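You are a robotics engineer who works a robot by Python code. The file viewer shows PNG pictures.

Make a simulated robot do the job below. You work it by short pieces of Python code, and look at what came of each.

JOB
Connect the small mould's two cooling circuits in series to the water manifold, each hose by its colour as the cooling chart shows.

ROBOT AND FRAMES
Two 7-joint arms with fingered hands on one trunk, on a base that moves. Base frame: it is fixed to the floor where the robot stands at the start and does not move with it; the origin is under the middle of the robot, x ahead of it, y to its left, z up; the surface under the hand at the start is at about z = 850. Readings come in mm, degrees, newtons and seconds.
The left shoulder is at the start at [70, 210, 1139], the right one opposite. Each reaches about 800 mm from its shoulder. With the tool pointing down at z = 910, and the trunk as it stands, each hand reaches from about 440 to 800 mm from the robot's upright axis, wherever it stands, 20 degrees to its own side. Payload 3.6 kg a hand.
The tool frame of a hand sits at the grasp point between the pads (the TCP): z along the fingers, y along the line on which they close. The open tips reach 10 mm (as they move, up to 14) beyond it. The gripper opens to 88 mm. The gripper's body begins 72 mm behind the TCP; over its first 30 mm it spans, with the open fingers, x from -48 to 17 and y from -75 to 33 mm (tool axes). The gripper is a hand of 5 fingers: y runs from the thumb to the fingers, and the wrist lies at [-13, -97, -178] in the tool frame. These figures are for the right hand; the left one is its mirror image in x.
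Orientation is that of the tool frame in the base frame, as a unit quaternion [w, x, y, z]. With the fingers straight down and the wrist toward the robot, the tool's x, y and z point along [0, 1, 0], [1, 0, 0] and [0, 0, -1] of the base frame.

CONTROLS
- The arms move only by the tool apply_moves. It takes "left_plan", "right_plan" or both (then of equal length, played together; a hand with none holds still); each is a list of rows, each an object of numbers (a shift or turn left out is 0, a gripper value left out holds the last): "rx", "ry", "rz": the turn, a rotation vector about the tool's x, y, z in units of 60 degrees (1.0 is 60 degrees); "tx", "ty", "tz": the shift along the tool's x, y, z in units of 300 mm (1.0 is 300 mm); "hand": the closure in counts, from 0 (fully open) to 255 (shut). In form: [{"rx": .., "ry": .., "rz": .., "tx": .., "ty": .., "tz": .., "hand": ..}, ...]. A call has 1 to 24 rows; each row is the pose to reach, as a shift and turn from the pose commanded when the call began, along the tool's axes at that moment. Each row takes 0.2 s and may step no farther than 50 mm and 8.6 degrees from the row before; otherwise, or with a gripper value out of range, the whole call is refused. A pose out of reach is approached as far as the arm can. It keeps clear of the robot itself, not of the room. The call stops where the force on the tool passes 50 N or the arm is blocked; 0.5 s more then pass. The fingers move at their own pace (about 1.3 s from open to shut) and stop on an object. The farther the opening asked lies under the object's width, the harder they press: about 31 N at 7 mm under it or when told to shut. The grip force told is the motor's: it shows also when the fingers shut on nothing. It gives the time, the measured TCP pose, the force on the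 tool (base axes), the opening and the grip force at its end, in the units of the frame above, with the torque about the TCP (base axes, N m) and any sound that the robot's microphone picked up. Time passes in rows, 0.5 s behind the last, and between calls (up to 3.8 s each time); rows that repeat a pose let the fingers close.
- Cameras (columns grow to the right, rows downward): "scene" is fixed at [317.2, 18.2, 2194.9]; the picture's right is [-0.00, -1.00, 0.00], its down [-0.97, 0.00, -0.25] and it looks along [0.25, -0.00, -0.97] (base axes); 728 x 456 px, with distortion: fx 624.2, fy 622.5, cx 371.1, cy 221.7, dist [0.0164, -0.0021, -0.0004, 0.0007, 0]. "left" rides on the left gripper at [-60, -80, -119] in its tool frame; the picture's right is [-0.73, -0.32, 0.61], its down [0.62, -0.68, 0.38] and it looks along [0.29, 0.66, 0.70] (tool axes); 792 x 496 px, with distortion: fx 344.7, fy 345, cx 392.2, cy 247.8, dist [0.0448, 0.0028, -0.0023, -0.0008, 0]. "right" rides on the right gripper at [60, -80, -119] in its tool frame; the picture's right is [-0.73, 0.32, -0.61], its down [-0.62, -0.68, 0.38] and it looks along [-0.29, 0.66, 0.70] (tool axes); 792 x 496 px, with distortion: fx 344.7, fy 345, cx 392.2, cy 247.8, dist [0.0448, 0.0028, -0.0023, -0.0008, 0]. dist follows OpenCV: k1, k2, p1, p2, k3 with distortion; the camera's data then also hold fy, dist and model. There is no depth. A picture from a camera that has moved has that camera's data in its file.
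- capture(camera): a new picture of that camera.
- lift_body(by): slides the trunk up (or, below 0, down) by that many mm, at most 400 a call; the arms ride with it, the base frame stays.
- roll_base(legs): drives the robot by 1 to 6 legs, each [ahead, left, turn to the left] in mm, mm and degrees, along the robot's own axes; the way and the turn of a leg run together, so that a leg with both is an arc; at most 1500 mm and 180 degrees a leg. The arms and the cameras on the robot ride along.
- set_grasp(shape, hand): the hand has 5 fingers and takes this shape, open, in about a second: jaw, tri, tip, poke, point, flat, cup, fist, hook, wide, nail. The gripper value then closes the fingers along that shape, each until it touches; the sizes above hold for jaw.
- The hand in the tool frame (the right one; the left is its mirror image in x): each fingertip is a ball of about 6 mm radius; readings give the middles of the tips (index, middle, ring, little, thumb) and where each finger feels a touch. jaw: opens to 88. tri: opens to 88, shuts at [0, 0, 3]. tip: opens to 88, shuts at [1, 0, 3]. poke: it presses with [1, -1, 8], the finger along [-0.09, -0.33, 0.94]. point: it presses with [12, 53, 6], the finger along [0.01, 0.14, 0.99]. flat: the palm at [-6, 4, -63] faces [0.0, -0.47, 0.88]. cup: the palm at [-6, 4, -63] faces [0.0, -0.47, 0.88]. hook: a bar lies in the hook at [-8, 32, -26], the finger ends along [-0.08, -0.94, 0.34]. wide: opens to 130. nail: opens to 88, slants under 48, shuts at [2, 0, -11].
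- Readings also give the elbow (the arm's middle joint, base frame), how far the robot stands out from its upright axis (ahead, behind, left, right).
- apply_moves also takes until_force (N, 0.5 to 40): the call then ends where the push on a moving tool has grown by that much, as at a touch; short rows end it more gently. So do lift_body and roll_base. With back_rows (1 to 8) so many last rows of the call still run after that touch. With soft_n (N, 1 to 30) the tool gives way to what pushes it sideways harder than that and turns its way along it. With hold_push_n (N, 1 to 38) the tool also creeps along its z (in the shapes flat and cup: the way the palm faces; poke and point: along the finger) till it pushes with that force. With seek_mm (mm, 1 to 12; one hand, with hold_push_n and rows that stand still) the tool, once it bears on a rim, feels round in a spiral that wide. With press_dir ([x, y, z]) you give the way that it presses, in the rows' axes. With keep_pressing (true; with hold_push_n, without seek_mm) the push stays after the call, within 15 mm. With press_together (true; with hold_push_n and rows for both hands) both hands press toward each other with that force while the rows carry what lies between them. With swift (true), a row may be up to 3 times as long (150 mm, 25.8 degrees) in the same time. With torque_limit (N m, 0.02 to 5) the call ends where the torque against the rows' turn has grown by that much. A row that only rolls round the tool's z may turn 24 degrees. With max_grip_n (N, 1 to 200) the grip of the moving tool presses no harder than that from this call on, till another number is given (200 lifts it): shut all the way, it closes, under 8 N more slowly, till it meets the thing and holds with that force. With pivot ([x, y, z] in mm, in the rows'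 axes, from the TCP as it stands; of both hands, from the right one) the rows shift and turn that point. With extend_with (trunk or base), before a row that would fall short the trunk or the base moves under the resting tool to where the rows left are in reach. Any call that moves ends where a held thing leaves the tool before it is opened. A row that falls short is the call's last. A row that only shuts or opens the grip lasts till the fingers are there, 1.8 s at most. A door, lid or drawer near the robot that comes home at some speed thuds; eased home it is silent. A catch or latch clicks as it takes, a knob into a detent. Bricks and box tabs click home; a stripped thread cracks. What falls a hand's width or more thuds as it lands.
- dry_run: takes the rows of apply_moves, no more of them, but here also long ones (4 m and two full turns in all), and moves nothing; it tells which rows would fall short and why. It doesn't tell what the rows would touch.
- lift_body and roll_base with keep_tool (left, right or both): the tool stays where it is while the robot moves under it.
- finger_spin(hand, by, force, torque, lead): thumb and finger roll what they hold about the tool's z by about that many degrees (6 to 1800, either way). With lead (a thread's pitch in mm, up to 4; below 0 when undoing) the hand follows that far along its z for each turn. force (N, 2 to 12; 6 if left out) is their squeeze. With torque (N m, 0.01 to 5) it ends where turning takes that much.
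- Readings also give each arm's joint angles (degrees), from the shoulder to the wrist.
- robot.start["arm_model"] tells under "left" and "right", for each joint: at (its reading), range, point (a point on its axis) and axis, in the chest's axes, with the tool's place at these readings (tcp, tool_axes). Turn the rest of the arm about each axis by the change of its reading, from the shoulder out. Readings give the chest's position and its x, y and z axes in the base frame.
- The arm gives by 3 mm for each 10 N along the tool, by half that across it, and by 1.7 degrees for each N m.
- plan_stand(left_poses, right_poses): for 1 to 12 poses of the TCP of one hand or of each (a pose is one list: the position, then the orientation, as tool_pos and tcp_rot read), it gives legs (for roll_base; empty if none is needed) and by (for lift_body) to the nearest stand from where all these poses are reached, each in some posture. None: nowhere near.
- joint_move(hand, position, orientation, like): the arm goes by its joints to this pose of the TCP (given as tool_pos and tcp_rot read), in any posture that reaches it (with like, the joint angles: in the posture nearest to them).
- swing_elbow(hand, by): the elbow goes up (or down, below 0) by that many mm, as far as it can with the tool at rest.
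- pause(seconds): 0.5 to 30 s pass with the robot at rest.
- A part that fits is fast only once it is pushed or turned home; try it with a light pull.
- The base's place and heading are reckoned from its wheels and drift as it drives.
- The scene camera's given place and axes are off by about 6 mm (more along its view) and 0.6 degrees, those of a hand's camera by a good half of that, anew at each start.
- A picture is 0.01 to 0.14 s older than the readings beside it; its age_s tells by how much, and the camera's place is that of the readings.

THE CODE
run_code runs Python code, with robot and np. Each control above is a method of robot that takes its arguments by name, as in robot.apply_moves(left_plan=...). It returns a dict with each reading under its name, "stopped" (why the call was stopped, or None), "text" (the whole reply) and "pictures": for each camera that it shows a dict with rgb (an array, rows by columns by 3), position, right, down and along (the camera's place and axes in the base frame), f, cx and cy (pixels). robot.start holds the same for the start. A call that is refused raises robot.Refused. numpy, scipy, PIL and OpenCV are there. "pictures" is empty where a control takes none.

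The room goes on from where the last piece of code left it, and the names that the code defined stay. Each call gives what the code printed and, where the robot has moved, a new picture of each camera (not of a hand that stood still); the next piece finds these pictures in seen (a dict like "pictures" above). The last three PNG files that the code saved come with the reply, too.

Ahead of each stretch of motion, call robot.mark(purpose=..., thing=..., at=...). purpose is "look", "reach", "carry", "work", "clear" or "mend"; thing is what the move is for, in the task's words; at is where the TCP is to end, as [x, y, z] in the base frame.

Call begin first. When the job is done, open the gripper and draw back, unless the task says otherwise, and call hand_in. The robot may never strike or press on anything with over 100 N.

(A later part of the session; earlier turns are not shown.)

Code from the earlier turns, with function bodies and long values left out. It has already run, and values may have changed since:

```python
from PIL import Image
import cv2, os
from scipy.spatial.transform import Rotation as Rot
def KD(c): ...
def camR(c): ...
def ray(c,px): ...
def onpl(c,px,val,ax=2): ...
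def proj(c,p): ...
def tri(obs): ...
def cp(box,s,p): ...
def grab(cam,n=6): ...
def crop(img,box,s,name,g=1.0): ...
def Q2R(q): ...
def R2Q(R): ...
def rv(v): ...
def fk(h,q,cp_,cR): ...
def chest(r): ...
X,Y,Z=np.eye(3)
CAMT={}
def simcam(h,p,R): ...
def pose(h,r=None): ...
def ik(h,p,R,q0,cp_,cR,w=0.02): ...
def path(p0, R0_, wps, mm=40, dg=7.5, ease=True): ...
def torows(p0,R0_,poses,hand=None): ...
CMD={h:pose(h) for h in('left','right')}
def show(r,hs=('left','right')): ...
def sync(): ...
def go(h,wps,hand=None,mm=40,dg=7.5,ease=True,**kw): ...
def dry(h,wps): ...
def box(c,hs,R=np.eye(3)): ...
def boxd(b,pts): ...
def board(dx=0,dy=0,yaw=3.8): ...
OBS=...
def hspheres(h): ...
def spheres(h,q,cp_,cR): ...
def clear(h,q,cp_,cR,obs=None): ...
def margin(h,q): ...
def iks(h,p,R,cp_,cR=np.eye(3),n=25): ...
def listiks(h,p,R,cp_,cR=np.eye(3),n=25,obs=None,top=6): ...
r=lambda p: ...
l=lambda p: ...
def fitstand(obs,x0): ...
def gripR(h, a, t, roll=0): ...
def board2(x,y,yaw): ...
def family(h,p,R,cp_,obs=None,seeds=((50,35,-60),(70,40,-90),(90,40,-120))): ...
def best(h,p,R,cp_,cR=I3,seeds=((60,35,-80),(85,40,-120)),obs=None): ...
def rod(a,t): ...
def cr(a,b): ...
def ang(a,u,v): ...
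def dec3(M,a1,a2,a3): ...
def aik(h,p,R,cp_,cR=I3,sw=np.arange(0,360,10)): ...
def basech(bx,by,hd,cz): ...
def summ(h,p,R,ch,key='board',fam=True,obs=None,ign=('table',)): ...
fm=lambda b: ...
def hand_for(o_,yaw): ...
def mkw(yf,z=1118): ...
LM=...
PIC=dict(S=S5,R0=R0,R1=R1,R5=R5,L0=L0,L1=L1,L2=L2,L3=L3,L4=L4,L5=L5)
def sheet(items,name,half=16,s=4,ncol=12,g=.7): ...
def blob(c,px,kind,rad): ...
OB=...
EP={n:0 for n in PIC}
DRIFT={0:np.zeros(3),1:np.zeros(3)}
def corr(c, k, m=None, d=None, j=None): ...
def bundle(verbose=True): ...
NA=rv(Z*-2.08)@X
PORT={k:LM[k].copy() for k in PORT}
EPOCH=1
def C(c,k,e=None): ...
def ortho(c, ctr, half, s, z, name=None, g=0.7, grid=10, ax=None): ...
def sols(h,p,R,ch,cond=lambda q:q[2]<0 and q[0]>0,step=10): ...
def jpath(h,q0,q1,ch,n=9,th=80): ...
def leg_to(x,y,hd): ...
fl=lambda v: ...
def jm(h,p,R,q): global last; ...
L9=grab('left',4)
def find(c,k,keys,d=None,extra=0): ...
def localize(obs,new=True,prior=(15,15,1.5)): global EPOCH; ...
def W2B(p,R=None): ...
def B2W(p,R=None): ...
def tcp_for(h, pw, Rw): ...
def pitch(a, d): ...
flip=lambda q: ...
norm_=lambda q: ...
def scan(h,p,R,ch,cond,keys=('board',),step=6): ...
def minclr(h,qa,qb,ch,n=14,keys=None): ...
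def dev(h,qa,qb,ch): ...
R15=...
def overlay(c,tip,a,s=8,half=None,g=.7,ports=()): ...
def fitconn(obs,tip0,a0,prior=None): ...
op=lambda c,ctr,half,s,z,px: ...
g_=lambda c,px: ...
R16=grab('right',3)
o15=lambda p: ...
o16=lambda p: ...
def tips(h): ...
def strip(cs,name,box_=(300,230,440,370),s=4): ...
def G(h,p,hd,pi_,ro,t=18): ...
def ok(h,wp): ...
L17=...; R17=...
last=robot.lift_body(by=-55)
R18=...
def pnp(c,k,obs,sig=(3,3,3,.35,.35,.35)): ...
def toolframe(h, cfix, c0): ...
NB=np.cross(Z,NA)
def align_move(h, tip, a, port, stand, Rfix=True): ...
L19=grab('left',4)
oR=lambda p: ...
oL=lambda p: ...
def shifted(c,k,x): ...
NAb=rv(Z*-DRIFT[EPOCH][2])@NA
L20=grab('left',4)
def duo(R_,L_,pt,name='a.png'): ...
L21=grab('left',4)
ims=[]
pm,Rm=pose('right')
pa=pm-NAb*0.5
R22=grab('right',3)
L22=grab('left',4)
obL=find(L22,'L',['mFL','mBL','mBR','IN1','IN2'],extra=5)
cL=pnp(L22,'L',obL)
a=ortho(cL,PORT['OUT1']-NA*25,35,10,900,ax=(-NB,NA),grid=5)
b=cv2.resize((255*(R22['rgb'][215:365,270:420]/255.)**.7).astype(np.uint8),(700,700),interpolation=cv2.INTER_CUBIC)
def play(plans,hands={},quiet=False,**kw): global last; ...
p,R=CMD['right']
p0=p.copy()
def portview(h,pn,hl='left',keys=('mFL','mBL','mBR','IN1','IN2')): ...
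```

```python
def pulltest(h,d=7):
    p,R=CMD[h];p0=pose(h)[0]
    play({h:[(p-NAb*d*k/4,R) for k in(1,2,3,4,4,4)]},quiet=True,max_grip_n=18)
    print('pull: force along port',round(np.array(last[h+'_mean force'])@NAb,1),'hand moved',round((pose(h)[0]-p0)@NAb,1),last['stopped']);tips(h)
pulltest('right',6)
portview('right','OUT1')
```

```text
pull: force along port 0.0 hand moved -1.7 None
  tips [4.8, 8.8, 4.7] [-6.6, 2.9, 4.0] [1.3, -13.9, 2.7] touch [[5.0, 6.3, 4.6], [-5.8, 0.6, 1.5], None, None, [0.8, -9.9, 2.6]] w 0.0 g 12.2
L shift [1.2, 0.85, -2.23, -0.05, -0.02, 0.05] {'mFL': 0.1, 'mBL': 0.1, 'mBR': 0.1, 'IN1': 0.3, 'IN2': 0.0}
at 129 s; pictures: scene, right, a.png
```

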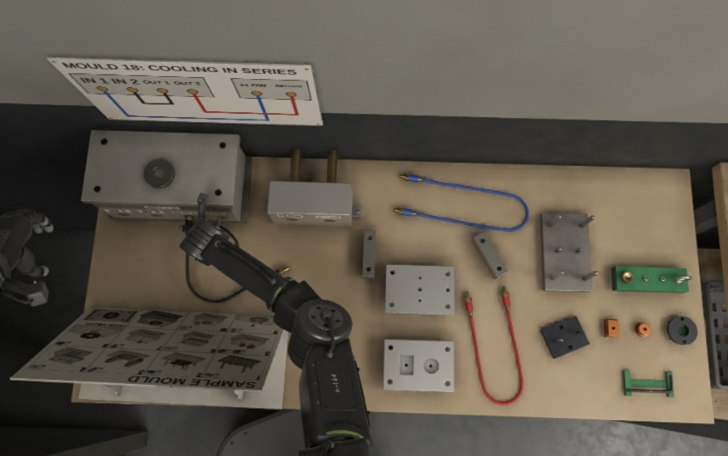

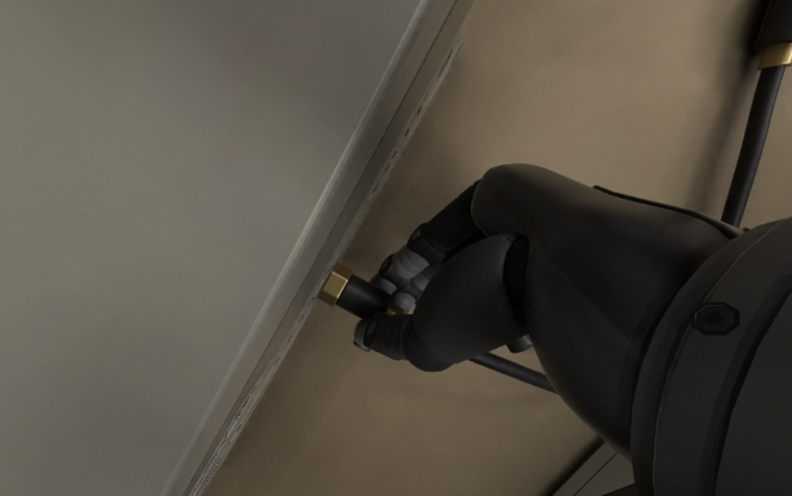

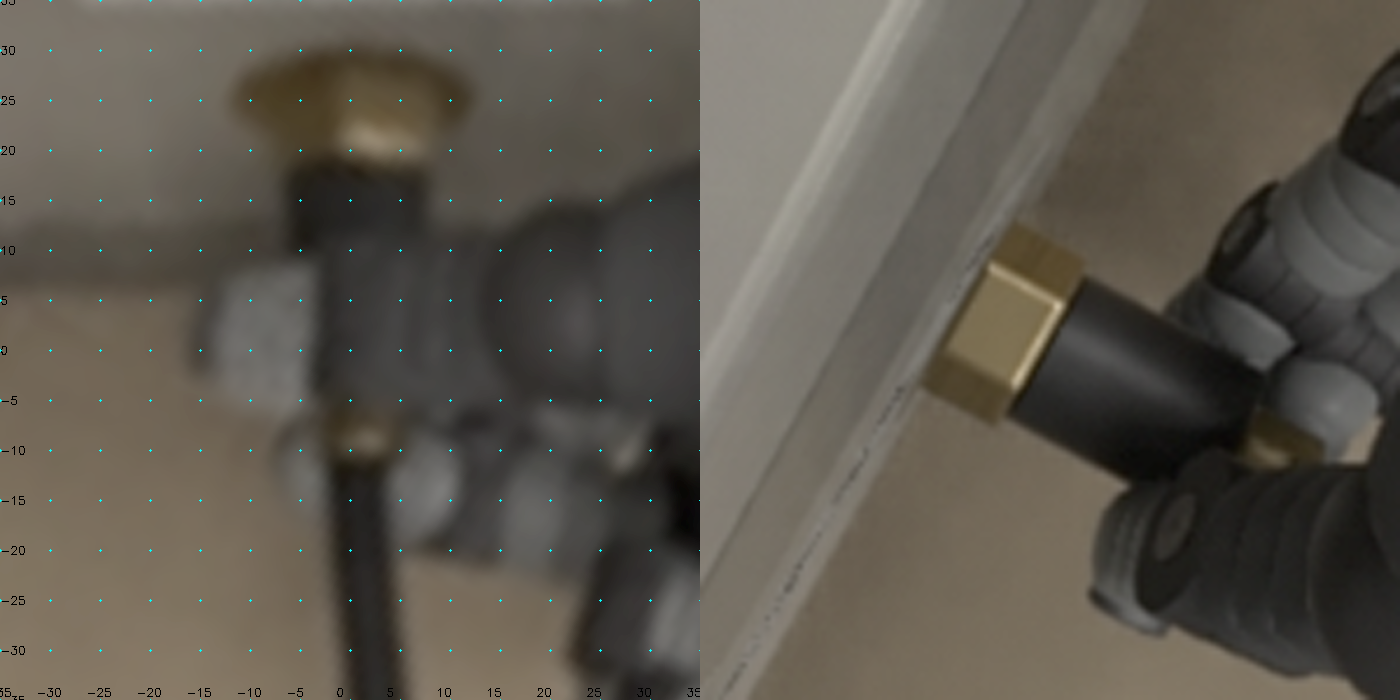

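```python
CMD['right']=(pose('right')[0],CMD['right'][1])
pulltest('right',4.5)
held=np.array(last['right_mean force'])@NAb>2.5
if held:
    p,R=CMD['right'];robot.mark(purpose='clear',thing='black hose, first coupling',at=[560,250,1080])
    play({'right':[(p+NAb*2,R)]*1},{'right':150},quiet=True)
    wp=[(p-R[:,2]*45,R),G('right',(585,250,1050),10,0,50)]
    if ok('right',wp): go('right',wp,mm=30)
    R23=grab('right',3);L23=grab('left',4);S23=grab('scene',6)
    ortho(C(S23,'S'),(560,300),200,3,858,'a.png',grid=20)
```

```text
pull: force along port 1.4 hand moved -3.0 None
  tips [8.4, 8.2, 4.8] [-6.9, 0.4, 3.2] [2.7, -12.6, 4.4] touch [[8.0, 6.2, 4.4], [-4.4, -0.3, -0.2], None, None, [2.4, -9.3, 2.2]] w 0.0 g 18.3
at 131 s; pictures: scene, right
```

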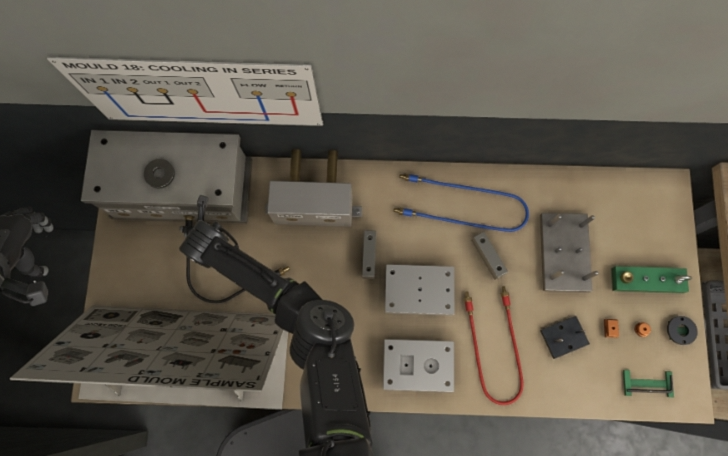

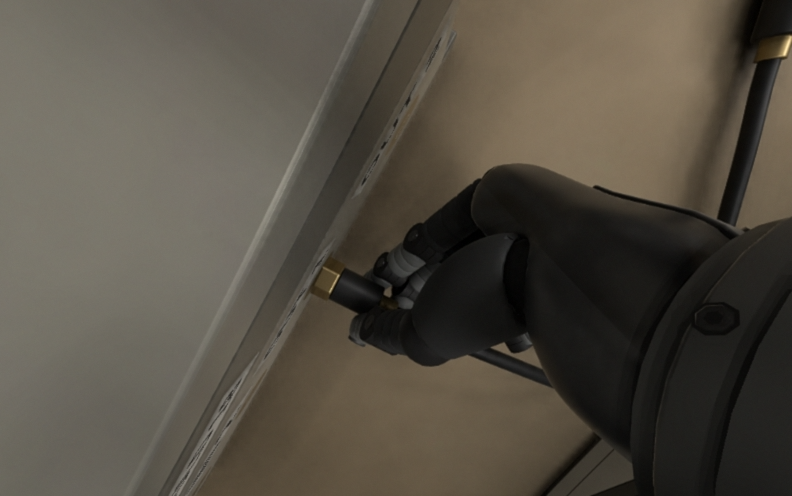

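```python
p,R=CMD['right'];robot.mark(purpose='clear',thing='black hose, first coupling',at=[585,150,1080])
play({'right':[(p,R)]},{'right':150},quiet=True)
wp=[(p-R[:,2]*45,R),G('right',(590,130,1080),15,0,45)]
if ok('right',wp): go('right',wp,mm=35)
R23=grab('right',3);L23=grab('left',4);S23=grab('scene',6)
cL=pnp(L23,'L',find(L23,'L',('mFL','mBL','mBR','mFR','IN1','IN2','OUT2'),extra=5))
a=ortho(C(S23,'S'),(560,300),160,2.5,858,grid=20);b=ortho(cL,(560,300),160,2.5,858,grid=20);Image.fromarray(np.hstack([a,b])).save('a.png')
ortho(cL,PORT['OUT1']-NA*25,35,10,900,'b.png',ax=(-NB,NA),grid=5);
```

```text
t 135.0 stopped: None base [7.1, 228.4, 20.8] chest [7.8, 228.0, 1347.4]
  right [589.6, 134.2, 1082.9] F [0.0, -0.3, -0.9] T [0.02, 0.0, -0.02] w 36.5 g 0.1 q [51.7, 68.6, -57.9, 108.5, 71.8, -75.1, 143.7] el [354.7, -157.8, 1277.9]
  | right joints allow a turn about the tool's z of: [90.0, -90.0]
L shift [0.48, -0.31, -0.38, 0.02, -0.06, -0.09] {'mFL': 0.1, 'mBL': 0.1, 'mBR': 0.0, 'mFR': 0.1, 'IN1': 0.4, 'IN2': 0.1, 'OUT2': 0.3}
at 135 s; pictures: scene, right, a.png, b.png
```

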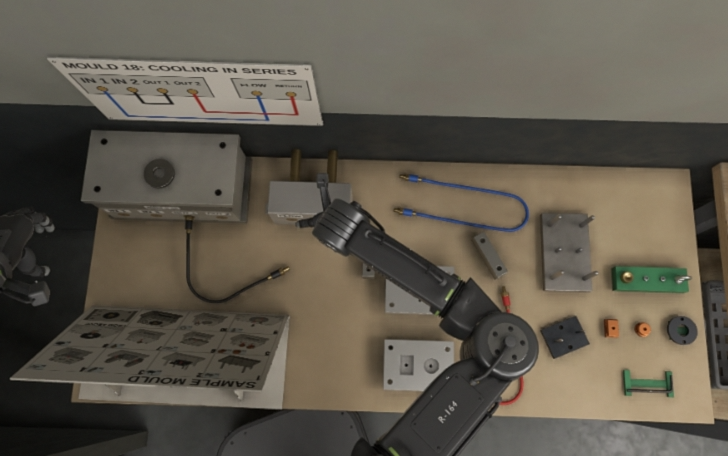

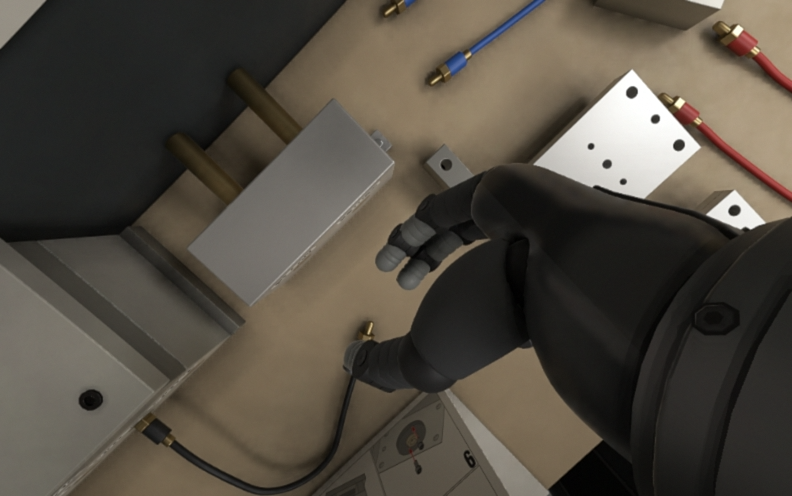

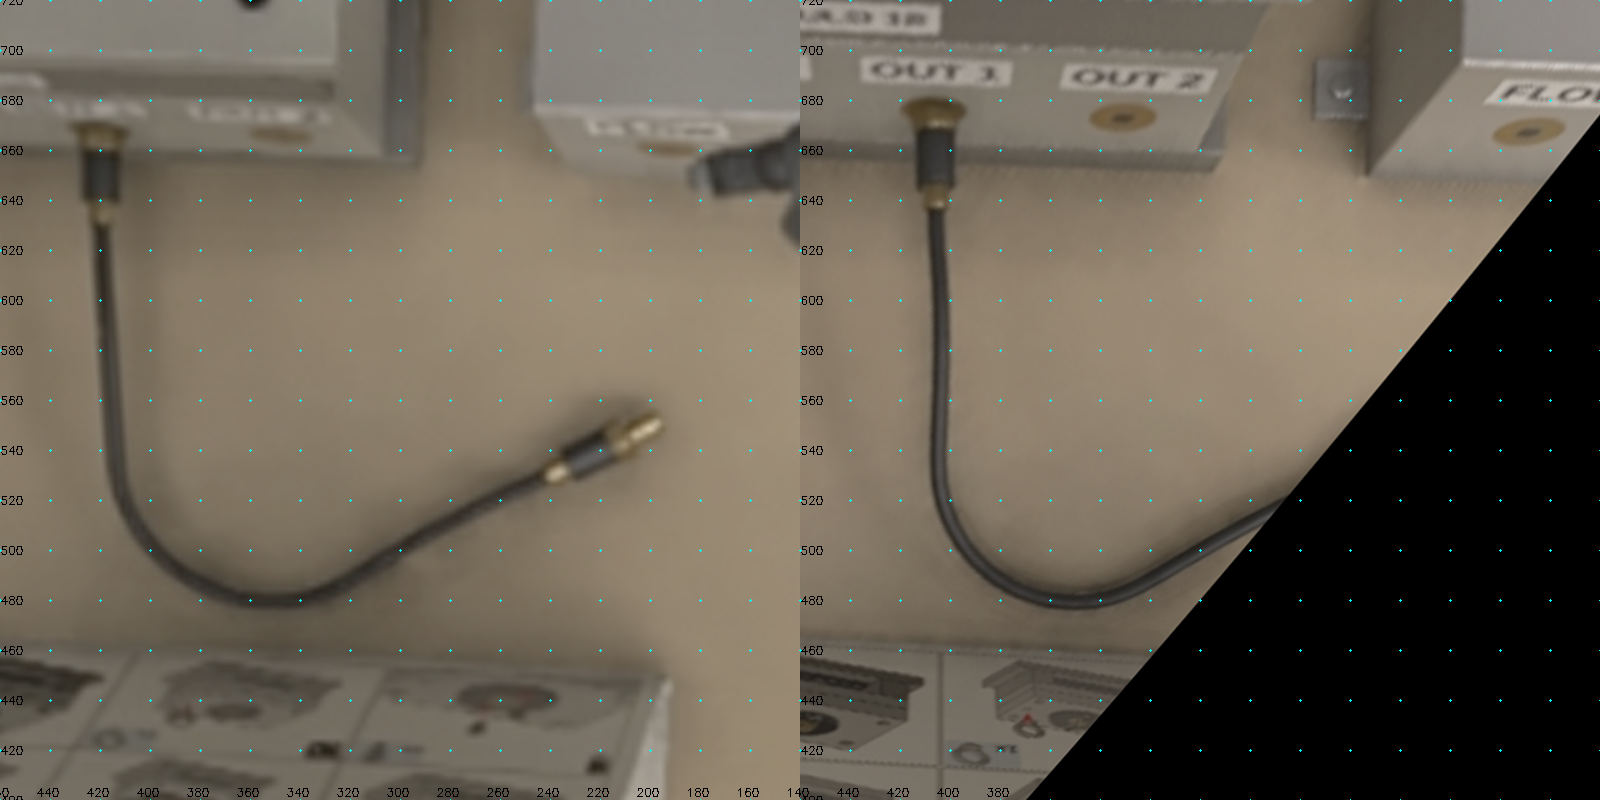

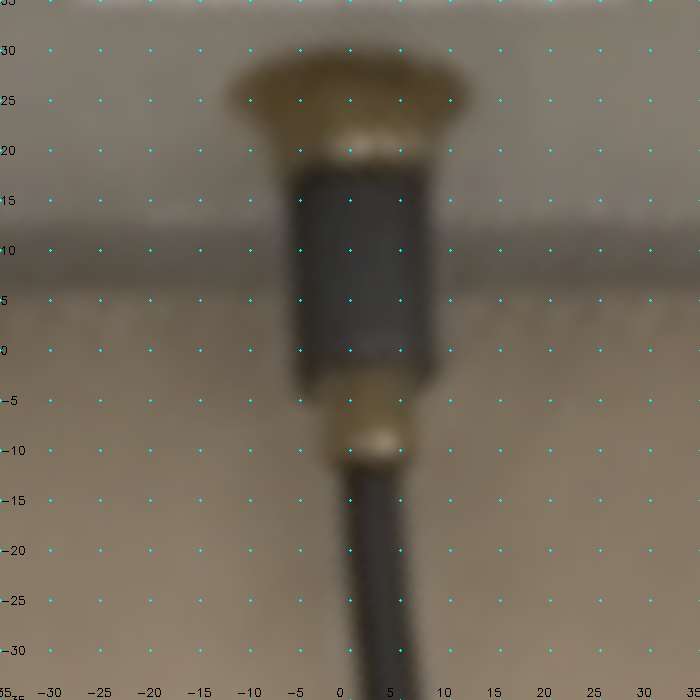

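```python
print(EPOCH,DRIFT.keys())
def addpic(n,c,keys,e,extra=4):
    PIC[n]=c;EP[n]=e;ob=find(c,n[0],keys,d=DRIFT[e],extra=extra);OB.extend((n,k,px) for k,_,_,px in ob);return [(n+' '+k,c,px) for k,_,_,px in ob]
it=addpic('L9',L9,['mFL','mBL','sp1','sp2','q1','q2','RET'],2)
it+=addpic('L17',L17,['mFL','mBL','mFR','mBR','IN1','IN2','OUT1','OUT2','FLOW'],3)+addpic('R17',R17,['mFL','mBL','mFR','mBR','q1','q2'],3)
it+=addpic('R18',R18,['OUT1','OUT2','IN2'],3,6)+addpic('L23',L23,['mFL','mBL','mBR','mFR','IN1','IN2','OUT2'],3)+addpic('R23',R23,['mFR','sp1'],3,8)+addpic('R15',R15,['q1'],2,6)
sheet(it,'a.png',half=20,s=3)
bundle()
for n,cc,tps,pxs in(('R16',R16,[(6.3,22.3,3.2),(-6.7,22.3,4.4)],[(385,264.5),(406,281.5)]),):
    c=dict(cc);c['position']=CAMT['right'][0];c['right'],c['down'],c['along']=CAMT['right'][1].T
    print('nominal',proj(c,tps),'corrected',proj(corr(c,'R'),tps),'seen',pxs)
```

```text
3 dict_keys([0, 1, 2, 3])
rms px 0.11723807501761022 max 0.7355308952703012
{'S': [4.17, 0.91, 4.82, -0.36, -0.1, 0.1], 'R': [-0.02, 2.17, -0.3, -0.18, -0.1, 0.12], 'L': [2.2, 6.21, 2.03, -0.21, -0.32, -0.05]} {0: [0.0, 0.0, 0.0], 1: [0.6, -0.42, -0.1], 2: [1.71, 1.09, -0.54], 3: [-0.05, -1.39, -0.76]}
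{'FLOW': [646.4, 184.6, 898.9], 'IN1': [659.8, 544.9, 898.4], 'IN2': [657.2, 474.9, 898.6], 'OUT1': [654.6, 404.9, 898.7], 'OUT2': [652.0, 334.8, 898.8], 'RET': [643.6, 104.7, 899.0], 'c1': [377.0, -22.8, 886.9], 'c2': [373.9, -140.4, 871.5], 'c3': [309.4, -20.8, 872.0], 'c4': [305.3, -138.4, 871.8], 'mBL': [785.5, 555.5, 1002.6], 'mBR': [776.5, 315.4, 1002.6], 'mFL': [685.2, 559.1, 1002.6], 'mFR': [676.3, 319.0, 1002.5], 'p1': [532.5, -28.3, 892.6], 'p2': [528.6, -144.6, 890.1], 'p3': [464.2, -25.9, 893.5], 'p4': [460.2, -142.7, 891.5], 'q1': [601.5, -222.6, 881.9], 'q2': [541.4, -254.7, 881.4], 'sp1': [608.7, 18.7, 884.6], 'sp2': [541.3, 21.9, 884.4]}
nominal [[388.5 269.1]
 [406.  285.7]] corrected [[389.2 263.6]
 [406.7 280.2]] seen [(385, 264.5), (406, 281.5)]
at 135 s; pictures: a.png
```

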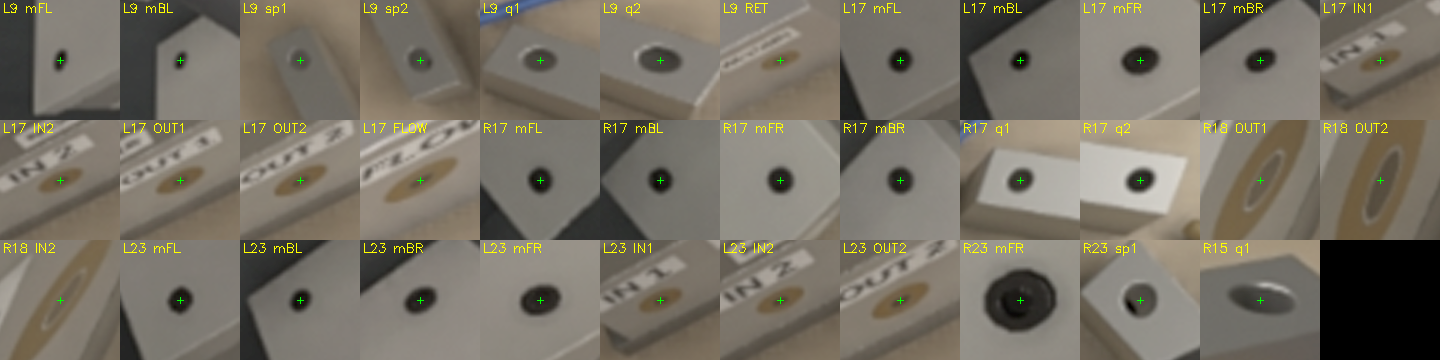

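```python
PORT={k:LM[k].copy() for k in PORT};NA=rv(Z*-2.1)@X;NB=np.cross(Z,NA)
Sc=C(S23,'S');ortho(Sc,(540,225),45,7,857.5,'a.png')
print([onpl(Sc,p,851) for p in((289.5,317),(95.5,307))],[onpl(Sc,p,1110) for p in((9.5,379),(261.5,390.5))])
OBS['board']=board2(458,404,177.2)
aB=rv(Z*-66)@X;pB=np.array([536,222,858.])
lc=lambda q:q[2]<0 and q[0]>0 and q[5]<0
f2=lambda r_:'---' if r_ is None else f'm{r_[1]:.0f} c{r_[2]} {r_[3].round(0).astype(int).tolist()}'
for b in((0,100,0),(0,170,0),(0,228,0),(0,170,-12),(0,228,-15),(0,100,10)):
    for cz in(1345,1395):
        ch=basech(*b,cz)
        print(b,cz,'pick',f2(scan('left',pB,gripR('left',aB,16),ch,lc)),'| IN2',[f2(scan('left',PORT['IN2']-NA*24,gripR('left',NA,16,ro),ch,lc)) for ro in(45,65)])
```

```text
[array([443.3, 190. , 851. ]), array([467. , 604.5, 851. ])] [array([ 318.8,  620.9, 1110. ]), array([ 297.2,  199.4, 1110. ])]
(0, 100, 0) 1345 pick m20 c9 [71, 26, -127, 85, 17, -50, 140] | IN2 ['---', '---']
(0, 100, 0) 1395 pick m26 c9 [61, 23, -121, 73, 12, -46, 139] | IN2 ['---', '---']
(0, 170, 0) 1345 pick m20 c9 [71, 15, -127, 80, 23, -54, 142] | IN2 ['m19 c66 [74, 29, -128, 37, 132, -40, 93]', '---']
(0, 170, 0) 1395 pick m24 c9 [61, 12, -123, 67, 18, -49, 139] | IN2 ['---', '---']
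(0, 228, 0) 1345 pick m20 c9 [70, 5, -127, 73, 28, -55, 141] | IN2 ['m18 c75 [77, 27, -129, 46, 122, -37, 107]', '---']
(0, 228, 0) 1395 pick m24 c9 [60, 2, -123, 59, 22, -50, 138] | IN2 ['m18 c68 [65, 17, -129, 23, 137, -39, 92]', '---']
(0, 170, -12) 1345 pick m17 c9 [72, 29, -130, 91, 18, -58, 151] | IN2 ['m22 c88 [75, 52, -125, 57, 119, -34, 103]', 'm16 c44 [58, 48, -101, 32, 148, -51, 69]']
(0, 170, -12) 1395 pick m23 c9 [62, 26, -124, 79, 13, -55, 149] | IN2 ['m28 c92 [64, 45, -119, 42, 129, -33, 92]', '---']
(0, 228, -15) 1345 pick m18 c9 [72, 23, -129, 88, 23, -62, 153] | IN2 ['m30 c90 [73, 55, -117, 66, 100, -34, 122]', 'm20 c62 [62, 55, -107, 51, 144, -39, 80]']
(0, 228, -15) 1395 pick m21 c9 [62, 21, -125, 76, 18, -58, 151] | IN2 ['m32 c100 [64, 49, -115, 54, 108, -31, 113]', 'm21 c60 [50, 44, -93, 31, 143, -45, 71]']
(0, 100, 10) 1345 pick m17 c9 [73, 11, -130, 75, 23, -44, 137] | IN2 ['---', '---']
(0, 100, 10) 1395 pick m21 c9 [63, 9, -126, 62, 18, -39, 134] | IN2 ['---', '---']
at 135 s; pictures: a.png
```

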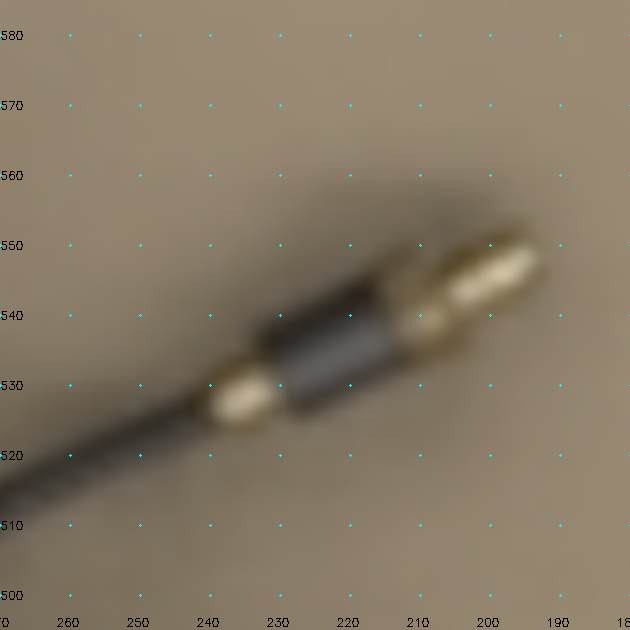

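```python
aB=rv(Z*-65)@X;tipB=np.array([549,193,857.5]);pB=tipB-aB*38;print(pB)
robot.mark(purpose='reach',thing='black hose, second coupling',at=fl(pB))
last=robot.roll_base(legs=[leg_to(10,228,-7)]);last=robot.set_grasp(shape='tri',hand='left');show(last);sync()
L24=grab('left',4);R24=grab('right',4);S24=grab('scene',4)
ob=find(L24,'L',['mFL','mBL','mFR','mBR','IN1','IN2','OUT2','FLOW','RET','sp1','sp2'],extra=5)+find(R24,'R',['sp1','sp2','q1','q2'],extra=5)
sheet([(k+n,c,px) for n,c,k,px in ob],'a.png',ncol=8,half=20)
print(last['left_fingertips'])
c=dict(L24);c['position']=CAMT['left'][0];c['right'],c['down'],c['along']=CAMT['left'][1].T;print(proj(corr(c,'L'),last['left_fingertips'][:2]))
crop(L24['rgb'],(330,190,430,290),8,'b.png')
```

```text
[532.9 227.4 857.5]
t 137.9 stopped: None base [5.3, 230.4, -7.9] chest [12.4, 226.6, 1346.6]
  left [564.4, 221.7, 1313.5] F [-0.5, -0.4, 0.3] T [-0.03, 0.01, -0.01] w 81.7 g 0.0 q [130.9, 30.9, -116.6, 100.9, 93.6, -57.2, 54.9] el [339.5, 529.9, 1519.4]
  right [474.4, -133.7, 1082.9] F [0.1, 0.8, 0.5] T [0.0, -0.03, -0.01] w 36.5 g 0.1 q [51.7, 68.6, -57.9, 108.7, 71.7, -75.1, 144.0] el [123.8, -278.8, 1274.3]
[[-8.1, 49.5, 1.9], [5.7, 48.4, 2.5], [21.1, -6.1, -42.3], [30.8, -8.7, -46.3], [0.8, -49.8, 1.9]]
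[[382.5 217.4]
 [365.5 235.7]]
at 138 s; pictures: scene, right, left, a.png, b.png
```

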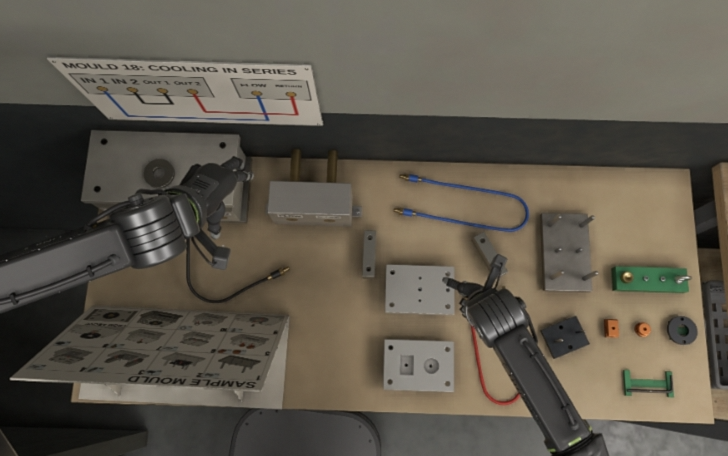

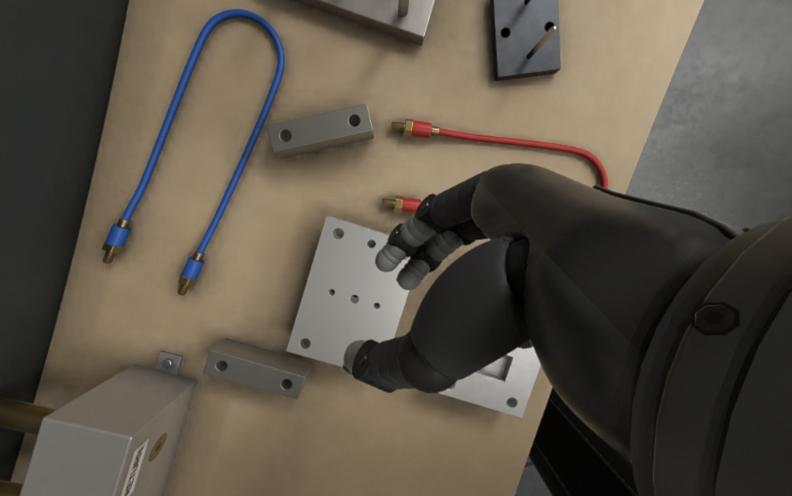

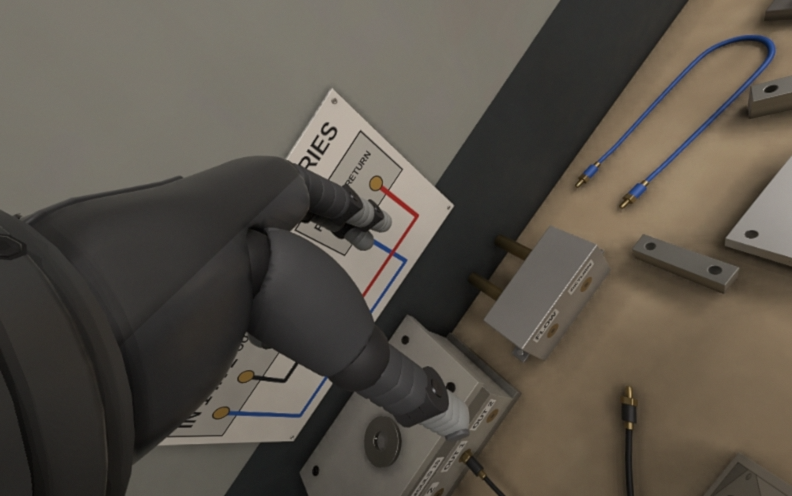

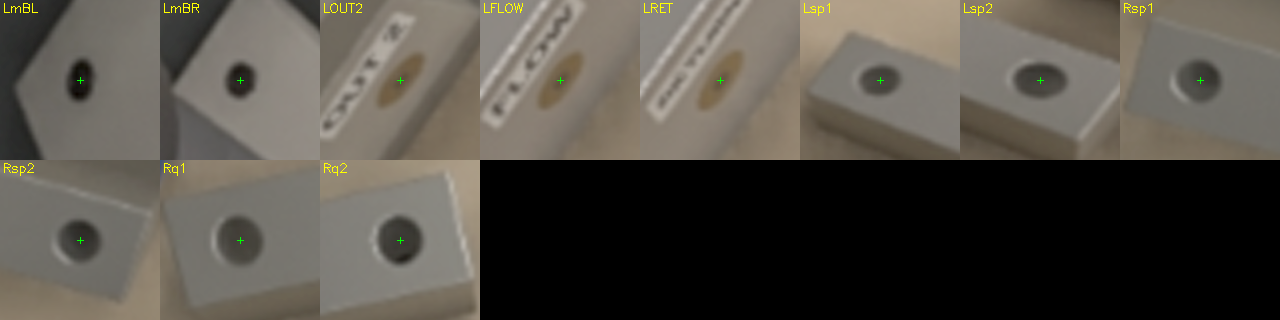

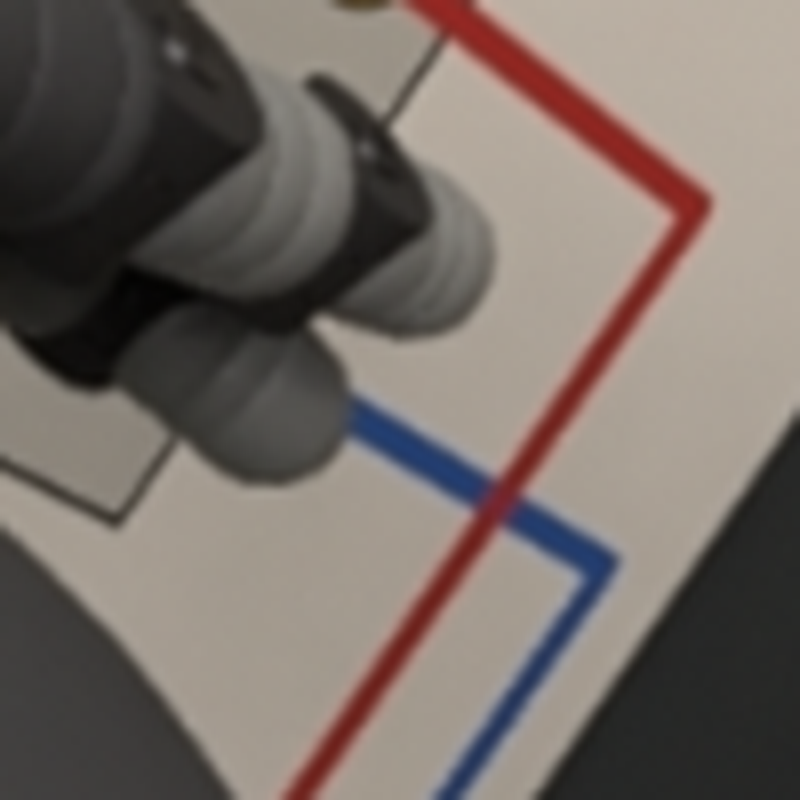

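```python
localize(ob)
HANDFIX={'L':np.array([1.0,-2.3,0,0,0,0]),'R':np.array([1.1,-.5,0,0,0,0])}
def Ch(c,k): return corr(c,k,d=DRIFT[EPOCH],j=HANDFIX[k])
def wchest():
    p,R=chest(last);return B2W(p,R)
def nowclear(h,th=70): print('  clearance',{k:v for k,v in clear(h,np.array(last[h+'_joint angles']),*wchest()).items() if v[0]<th})
Rg=gripR('left',aB,13,6);ch=wchest()
for dz in(70,0):
    for q in sols('left',pB+Z*dz,Rg,ch,lc,6): print(dz,q.round(0),round(margin('left',q)),clear('left',q,*ch)['board'])
```

```text
drift [4.19, -0.16, -0.1] {'mBL': 0.1, 'mBR': 0.4, 'OUT2': 0.5, 'FLOW': 0.6, 'RET': 0.5, 'sp1': 0.8, 'sp2': 0.7, 'q1': 0.7, 'q2': 0.6}
70 [  85.   18. -130.   96.   40.  -60.  144.] 17 (64, 'wrist')
70 [  88.   15. -135.   96.   42.  -57.  148.] 12 (64, 'wrist')
70 [  91.   12. -140.   96.   44.  -54.  152.] 7 (64, 'wrist')
70 [  94.    9. -145.   96.   45.  -51.  156.] 2 (64, 'wrist')
70 [  6. -22.  -4.  96. -31. -71.  40.] 1 (-43, 'fore')
70 [  7. -18.  -8.  96. -28. -73.  44.] 5 (-43, 'fore')
70 [  8. -14. -12.  96. -26. -75.  48.] 6 (-42, 'fore')
70 [  9.  -9. -16.  96. -23. -77.  53.] 4 (-40, 'fore')
70 [ 10.  -5. -20.  96. -20. -79.  57.] 2 (-37, 'fore')
70 [ 12.  -1. -24.  96. -17. -80.  61.] 1 (-33, 'fore')
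70 [ 44.  27. -75.  96.  17. -80. 107.] 1 (-21, 'fore')
70 [ 49.  28. -82.  96.  20. -79. 111.] 2 (-1, 'fore')
70 [ 54.  28. -88.  96.  23. -77. 115.] 4 (20, 'fore')
70 [ 59.  28. -94.  96.  26. -75. 120.] 6 (38, 'fore')
70 [  64.   28. -101.   96.   28.  -73.  124.] 8 (52, 'fore')
70 [  69.   27. -107.   96.   31.  -71.  128.] 10 (64, 'wrist')
70 [  73.   25. -113.   96.   33.  -69.  132.] 12 (64, 'wrist')
70 [  77.   23. -119.   96.   36.  -66.  136.] 15 (64, 'wrist')
70 [  81.   21. -125.   96.   38.  -63.  140.] 18 (64, 'wrist')
0 [  73.   16. -128.   83.   33.  -57.  143.] 19 (29, 'wrist')
0 [  76.   13. -133.   83.   35.  -54.  147.] 14 (29, 'wrist')
0 [  79.   10. -139.   83.   37.  -52.  151.] 8 (29, 'wrist')
0 [  81.    7. -143.   83.   39.  -50.  155.] 4 (29, 'wrist')
0 [  6. -19.  -4.  83. -30. -60.  47.] 4 (-31, 'fore')
0 [  7. -15.  -8.  83. -28. -62.  51.] 8 (-30, 'fore')
0 [  7. -11. -12.  83. -25. -63.  55.] 12 (-30, 'fore')
0 [  8.  -7. -17.  83. -23. -65.  59.] 16 (-30, 'fore')
0 [ 10.  -4. -21.  83. -20. -66.  63.] 15 (-32, 'fore')
0 [ 11.  -0. -26.  83. -17. -68.  67.] 13 (-36, 'fore')
0 [ 13.   3. -30.  83. -15. -69.  72.] 12 (-40, 'fore')
0 [ 15.   7. -35.  83. -12. -70.  76.] 11 (-45, 'fore')
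0 [ 17.  10. -40.  83.  -9. -71.  80.] 10 (-40, 'fore')
0 [ 20.  13. -45.  83.  -6. -71.  84.] 10 (-34, 'fore')
0 [ 23.  15. -50.  83.  -3. -71.  89.] 10 (-41, 'fore')
0 [ 26.  17. -56.  83.   0. -71.  93.] 10 (-48, 'fore')
0 [ 30.  19. -62.  83.   3. -71.  97.] 10 (-59, 'fore')
0 [ 34.  21. -68.  83.   7. -71. 102.] 10 (-57, 'fore')
0 [ 37.  22. -74.  83.   9. -70. 106.] 11 (-51, 'fore')
0 [ 42.  23. -80.  83.  12. -70. 110.] 11 (-40, 'fore')
0 [ 46.  24. -86.  83.  15. -69. 114.] 12 (-22, 'fore')
0 [ 50.  24. -92.  83.  18. -67. 118.] 14 (-4, 'fore')
0 [ 54.  23. -99.  83.  21. -66. 123.] 15 (11, 'fore')
0 [  58.   23. -105.   83.   24.  -65.  127.] 16 (24, 'fore')
0 [  62.   22. -111.   83.   26.  -63.  131.] 18 (29, 'wrist')
0 [  66.   20. -117.   83.   29.  -61.  135.] 20 (29, 'wrist')
0 [  70.   18. -122.   83.   31.  -59.  139.] 22 (29, 'wrist')
at 138 s; pictures: none, as the robot has not moved
```

```python
pH,RH=tcp_for('left',pB+Z*55,Rg);ch=chest(last)
qH,e=ik('left',pH,RH,np.array([83,19,-128,94,39,-60,143.]),*ch);print(qH,e,minclr('left',np.array(last['left_joint angles']),qH,wchest(),20),dev('left',np.array(last['left_joint angles']),qH,ch))
if minclr('left',np.array(last['left_joint angles']),qH,wchest(),20)[0]>25:
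    jm('left',pH,RH,qH);nowclear('left')
    L25=grab('left',4);S25=grab('scene',3)
    ortho(Ch(L25,'L'),(540,225),45,7,857.5,'a.png')
```

```text
[  82.2   18.6 -128.7   93.8   38.3  -60.5  143.2] 0.0002622755956640149 (50, 'mould', 'hand', np.float64(0.79)) (47, 414)
t 140.1 stopped: None base [5.3, 230.4, -7.9] chest [13.0, 226.6, 1345.9]
  left [527.5, 231.2, 915.5] F [0.6, -0.9, -0.8] T [-0.01, -0.02, -0.01] w 83.1 g 0.0 q [80.6, 20.3, -126.1, 94.7, 37.0, -62.3, 141.9] el [405.0, 471.4, 1280.9]
  clearance {'board': (57, 'wrist')}
at 140 s; pictures: scene, left, a.png
```

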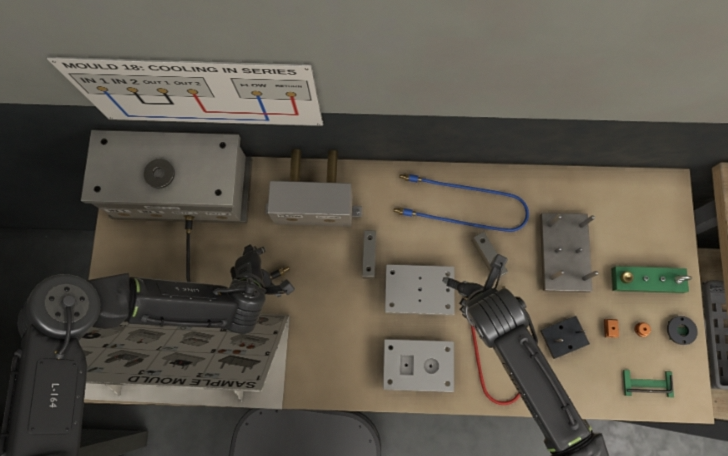

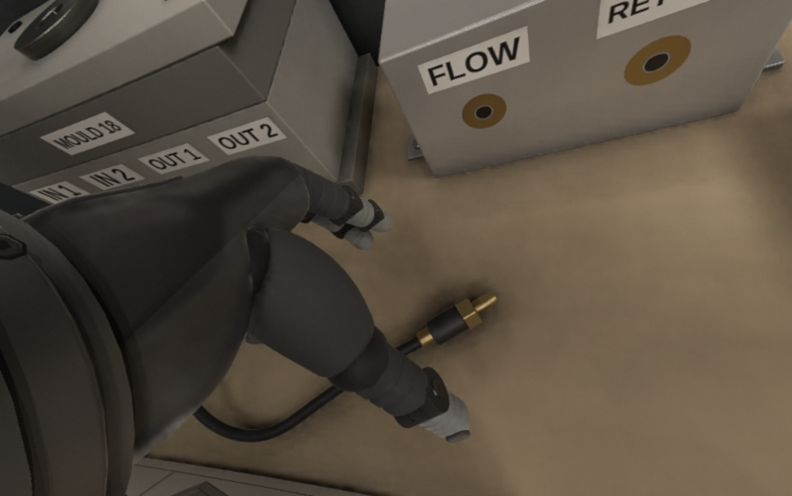

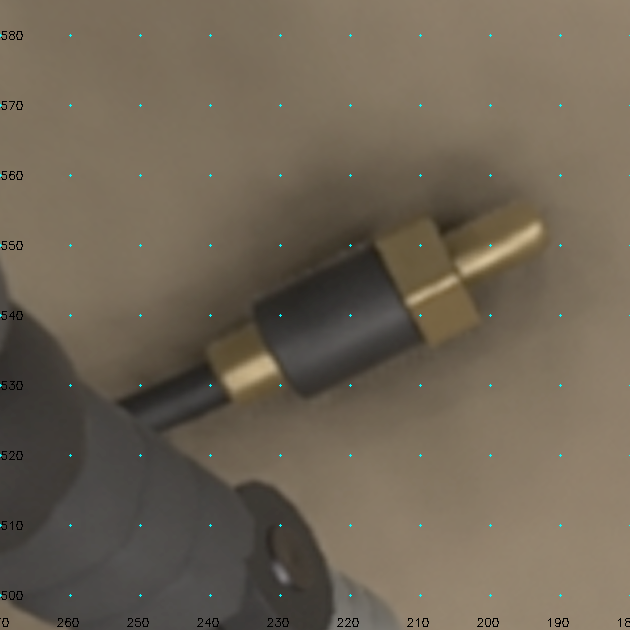

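```python
PINCH={'right':np.array([-0.3,-2.2,3.0]),'left':np.array([0.3,-2.2,3.0])}
aB=rv(Z*-64)@X;pB=np.array([553.5,192.5,858.])-aB*38;Rg=gripR('left',aB,13,5)
go('left',[tcp_for('left',pB+Z*9,Rg)],hand=170,mm=16,quiet=True);nowclear('left')
go('left',[tcp_for('left',pB,Rg)],mm=3,ease=False,until_force=3);nowclear('left');tips('left')
L26=grab('left',4);Image.fromarray(overlay(Ch(L26,'L'),pB+aB*38-Z*.5,aB)).save('a.png')
```

```text
clearance {'table': (32, 'hand'), 'board': (37, 'wrist')}
t 143.0 stopped: stopped in row 4 (left hand): the force on the tool changed by as much as was asked; the commanded pose now lies on the row's line, as far along as the tool got base [5.3, 230.4, -7.9] chest [12.6, 226.5, 1349.1]
  left [534.5, 228.5, 863.7] F [0.5, 0.5, 0.8] T [0.02, -0.01, 0.02] w 27.9 g 0.0 q [69.7, 18.4, -121.3, 83.5, 30.7, -60.8, 138.9] el [388.7, 462.8, 1229.1]
  | left_touch: [-, [10.9, 19.2, 10.0], -, -, -]
  | left joints allow a turn about the tool's z of: [160.0, -90.0]
  | stopped in row 4 (left hand): the force on the tool changed by as much as was asked; the commanded pose now lies on the row's line, as far along as the tool got
  clearance {'table': (26, 'hand'), 'board': (35, 'wrist')}
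  tips [-7.7, 19.0, 4.4] [7.5, 19.9, 3.2] [-0.3, -20.7, 1.6] touch [None, [10.9, 19.2, 10.0], None, None, None] w 27.9 g 0.0
at 143 s; pictures: scene, left, a.png
```

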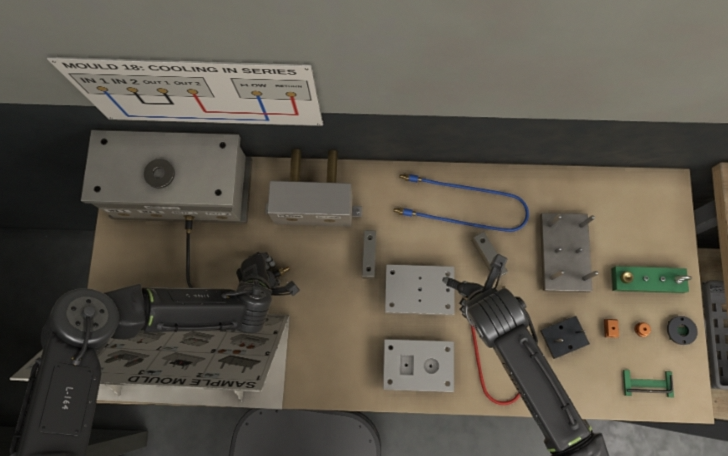

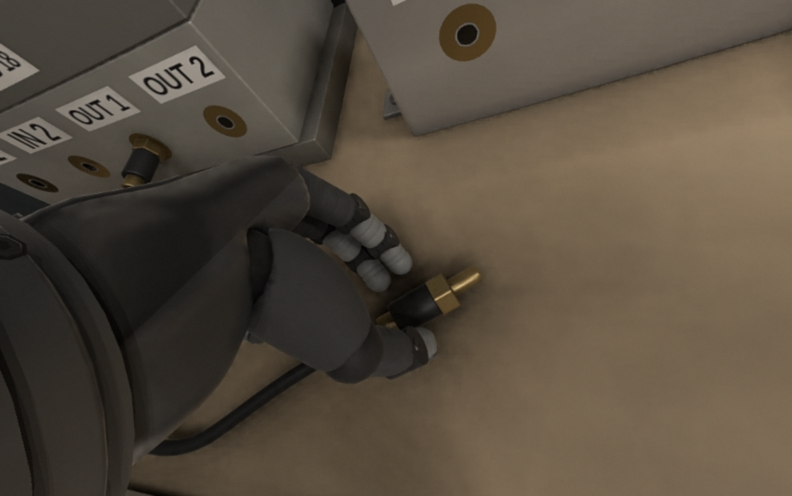

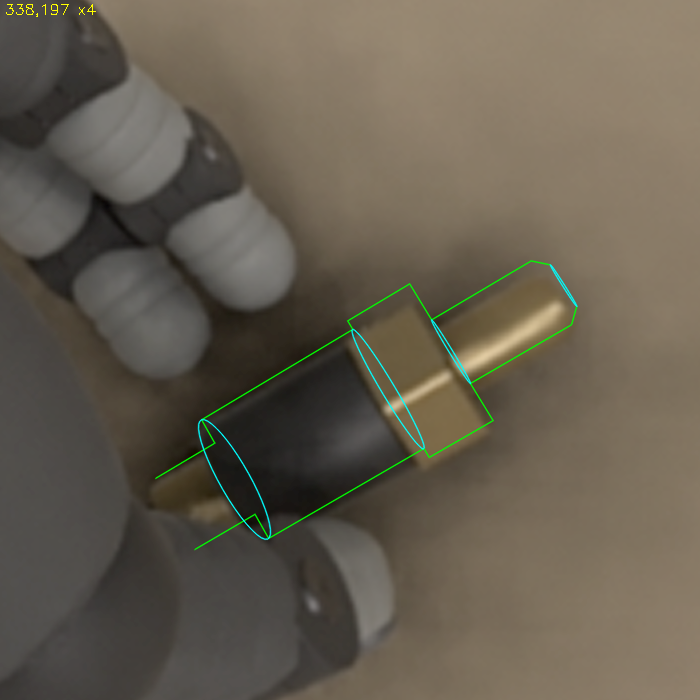

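```python
pB2=pB+np.array([-0.8,-0.2,0]);Rg=gripR('left',aB,9,-1)
go('left',[tcp_for('left',pB2+Z*3,Rg)],hand=182,mm=3,dg=2.5,ease=False,quiet=True)
go('left',[tcp_for('left',pB2-Z*1.5,Rg)],mm=1.5,ease=False,until_force=3,quiet=True);tips('left')
def tipz(h):
    p,R=pose(h);T=np.array(last[h+'_fingertips'])[[0,1,4]];print('  tip heights',(p+T@R.T)[:,2],'F',last[h+'_contact_force'])
tipz('left');nowclear('left')
p,R=CMD['left']
play({'left':[(p,R)]},{'left':255},max_grip_n=13,quiet=True);tips('left');tipz('left');La=grab('left',3)
robot.mark(purpose='carry',thing='black hose, second coupling to IN 2',at=fl(PORT['IN2']-NA*24))
go('left',[(p+Z*30,R)],mm=10,quiet=True);tips('left');Lb=grab('left',3)
strip([La,Lb],'a.png',(360,230,500,370))
```

```text
tips [-6.8, 18.7, 2.6] [7.2, 19.2, 2.8] [-0.1, -20.3, 2.9] touch [None, [10.1, 17.0, 10.0], None, None, None] w 24.8 g 0.1
  tip heights [860.4 858.1 858.4] F [-0.2, 1.5, 0.0]
  clearance {'table': (28, 'hand'), 'board': (20, 'wrist')}
  tips [-8.2, 13.2, 2.9] [7.7, 11.4, 2.6] [0.2, -11.2, 1.8] touch [[-7.0, 10.9, 4.7], [6.4, 9.9, 2.9], None, None, [0.5, -7.1, 3.2]] w 13.3 g 9.4
  tip heights [860.2 858.1 859.6] F [0.5, -1.0, 0.8]
  tips [-6.7, 5.3, 4.3] [7.2, 5.4, 2.8] [0.6, -4.0, 1.6] touch None w 0.0 g 5.2
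at 149 s; pictures: scene, left, a.png
```

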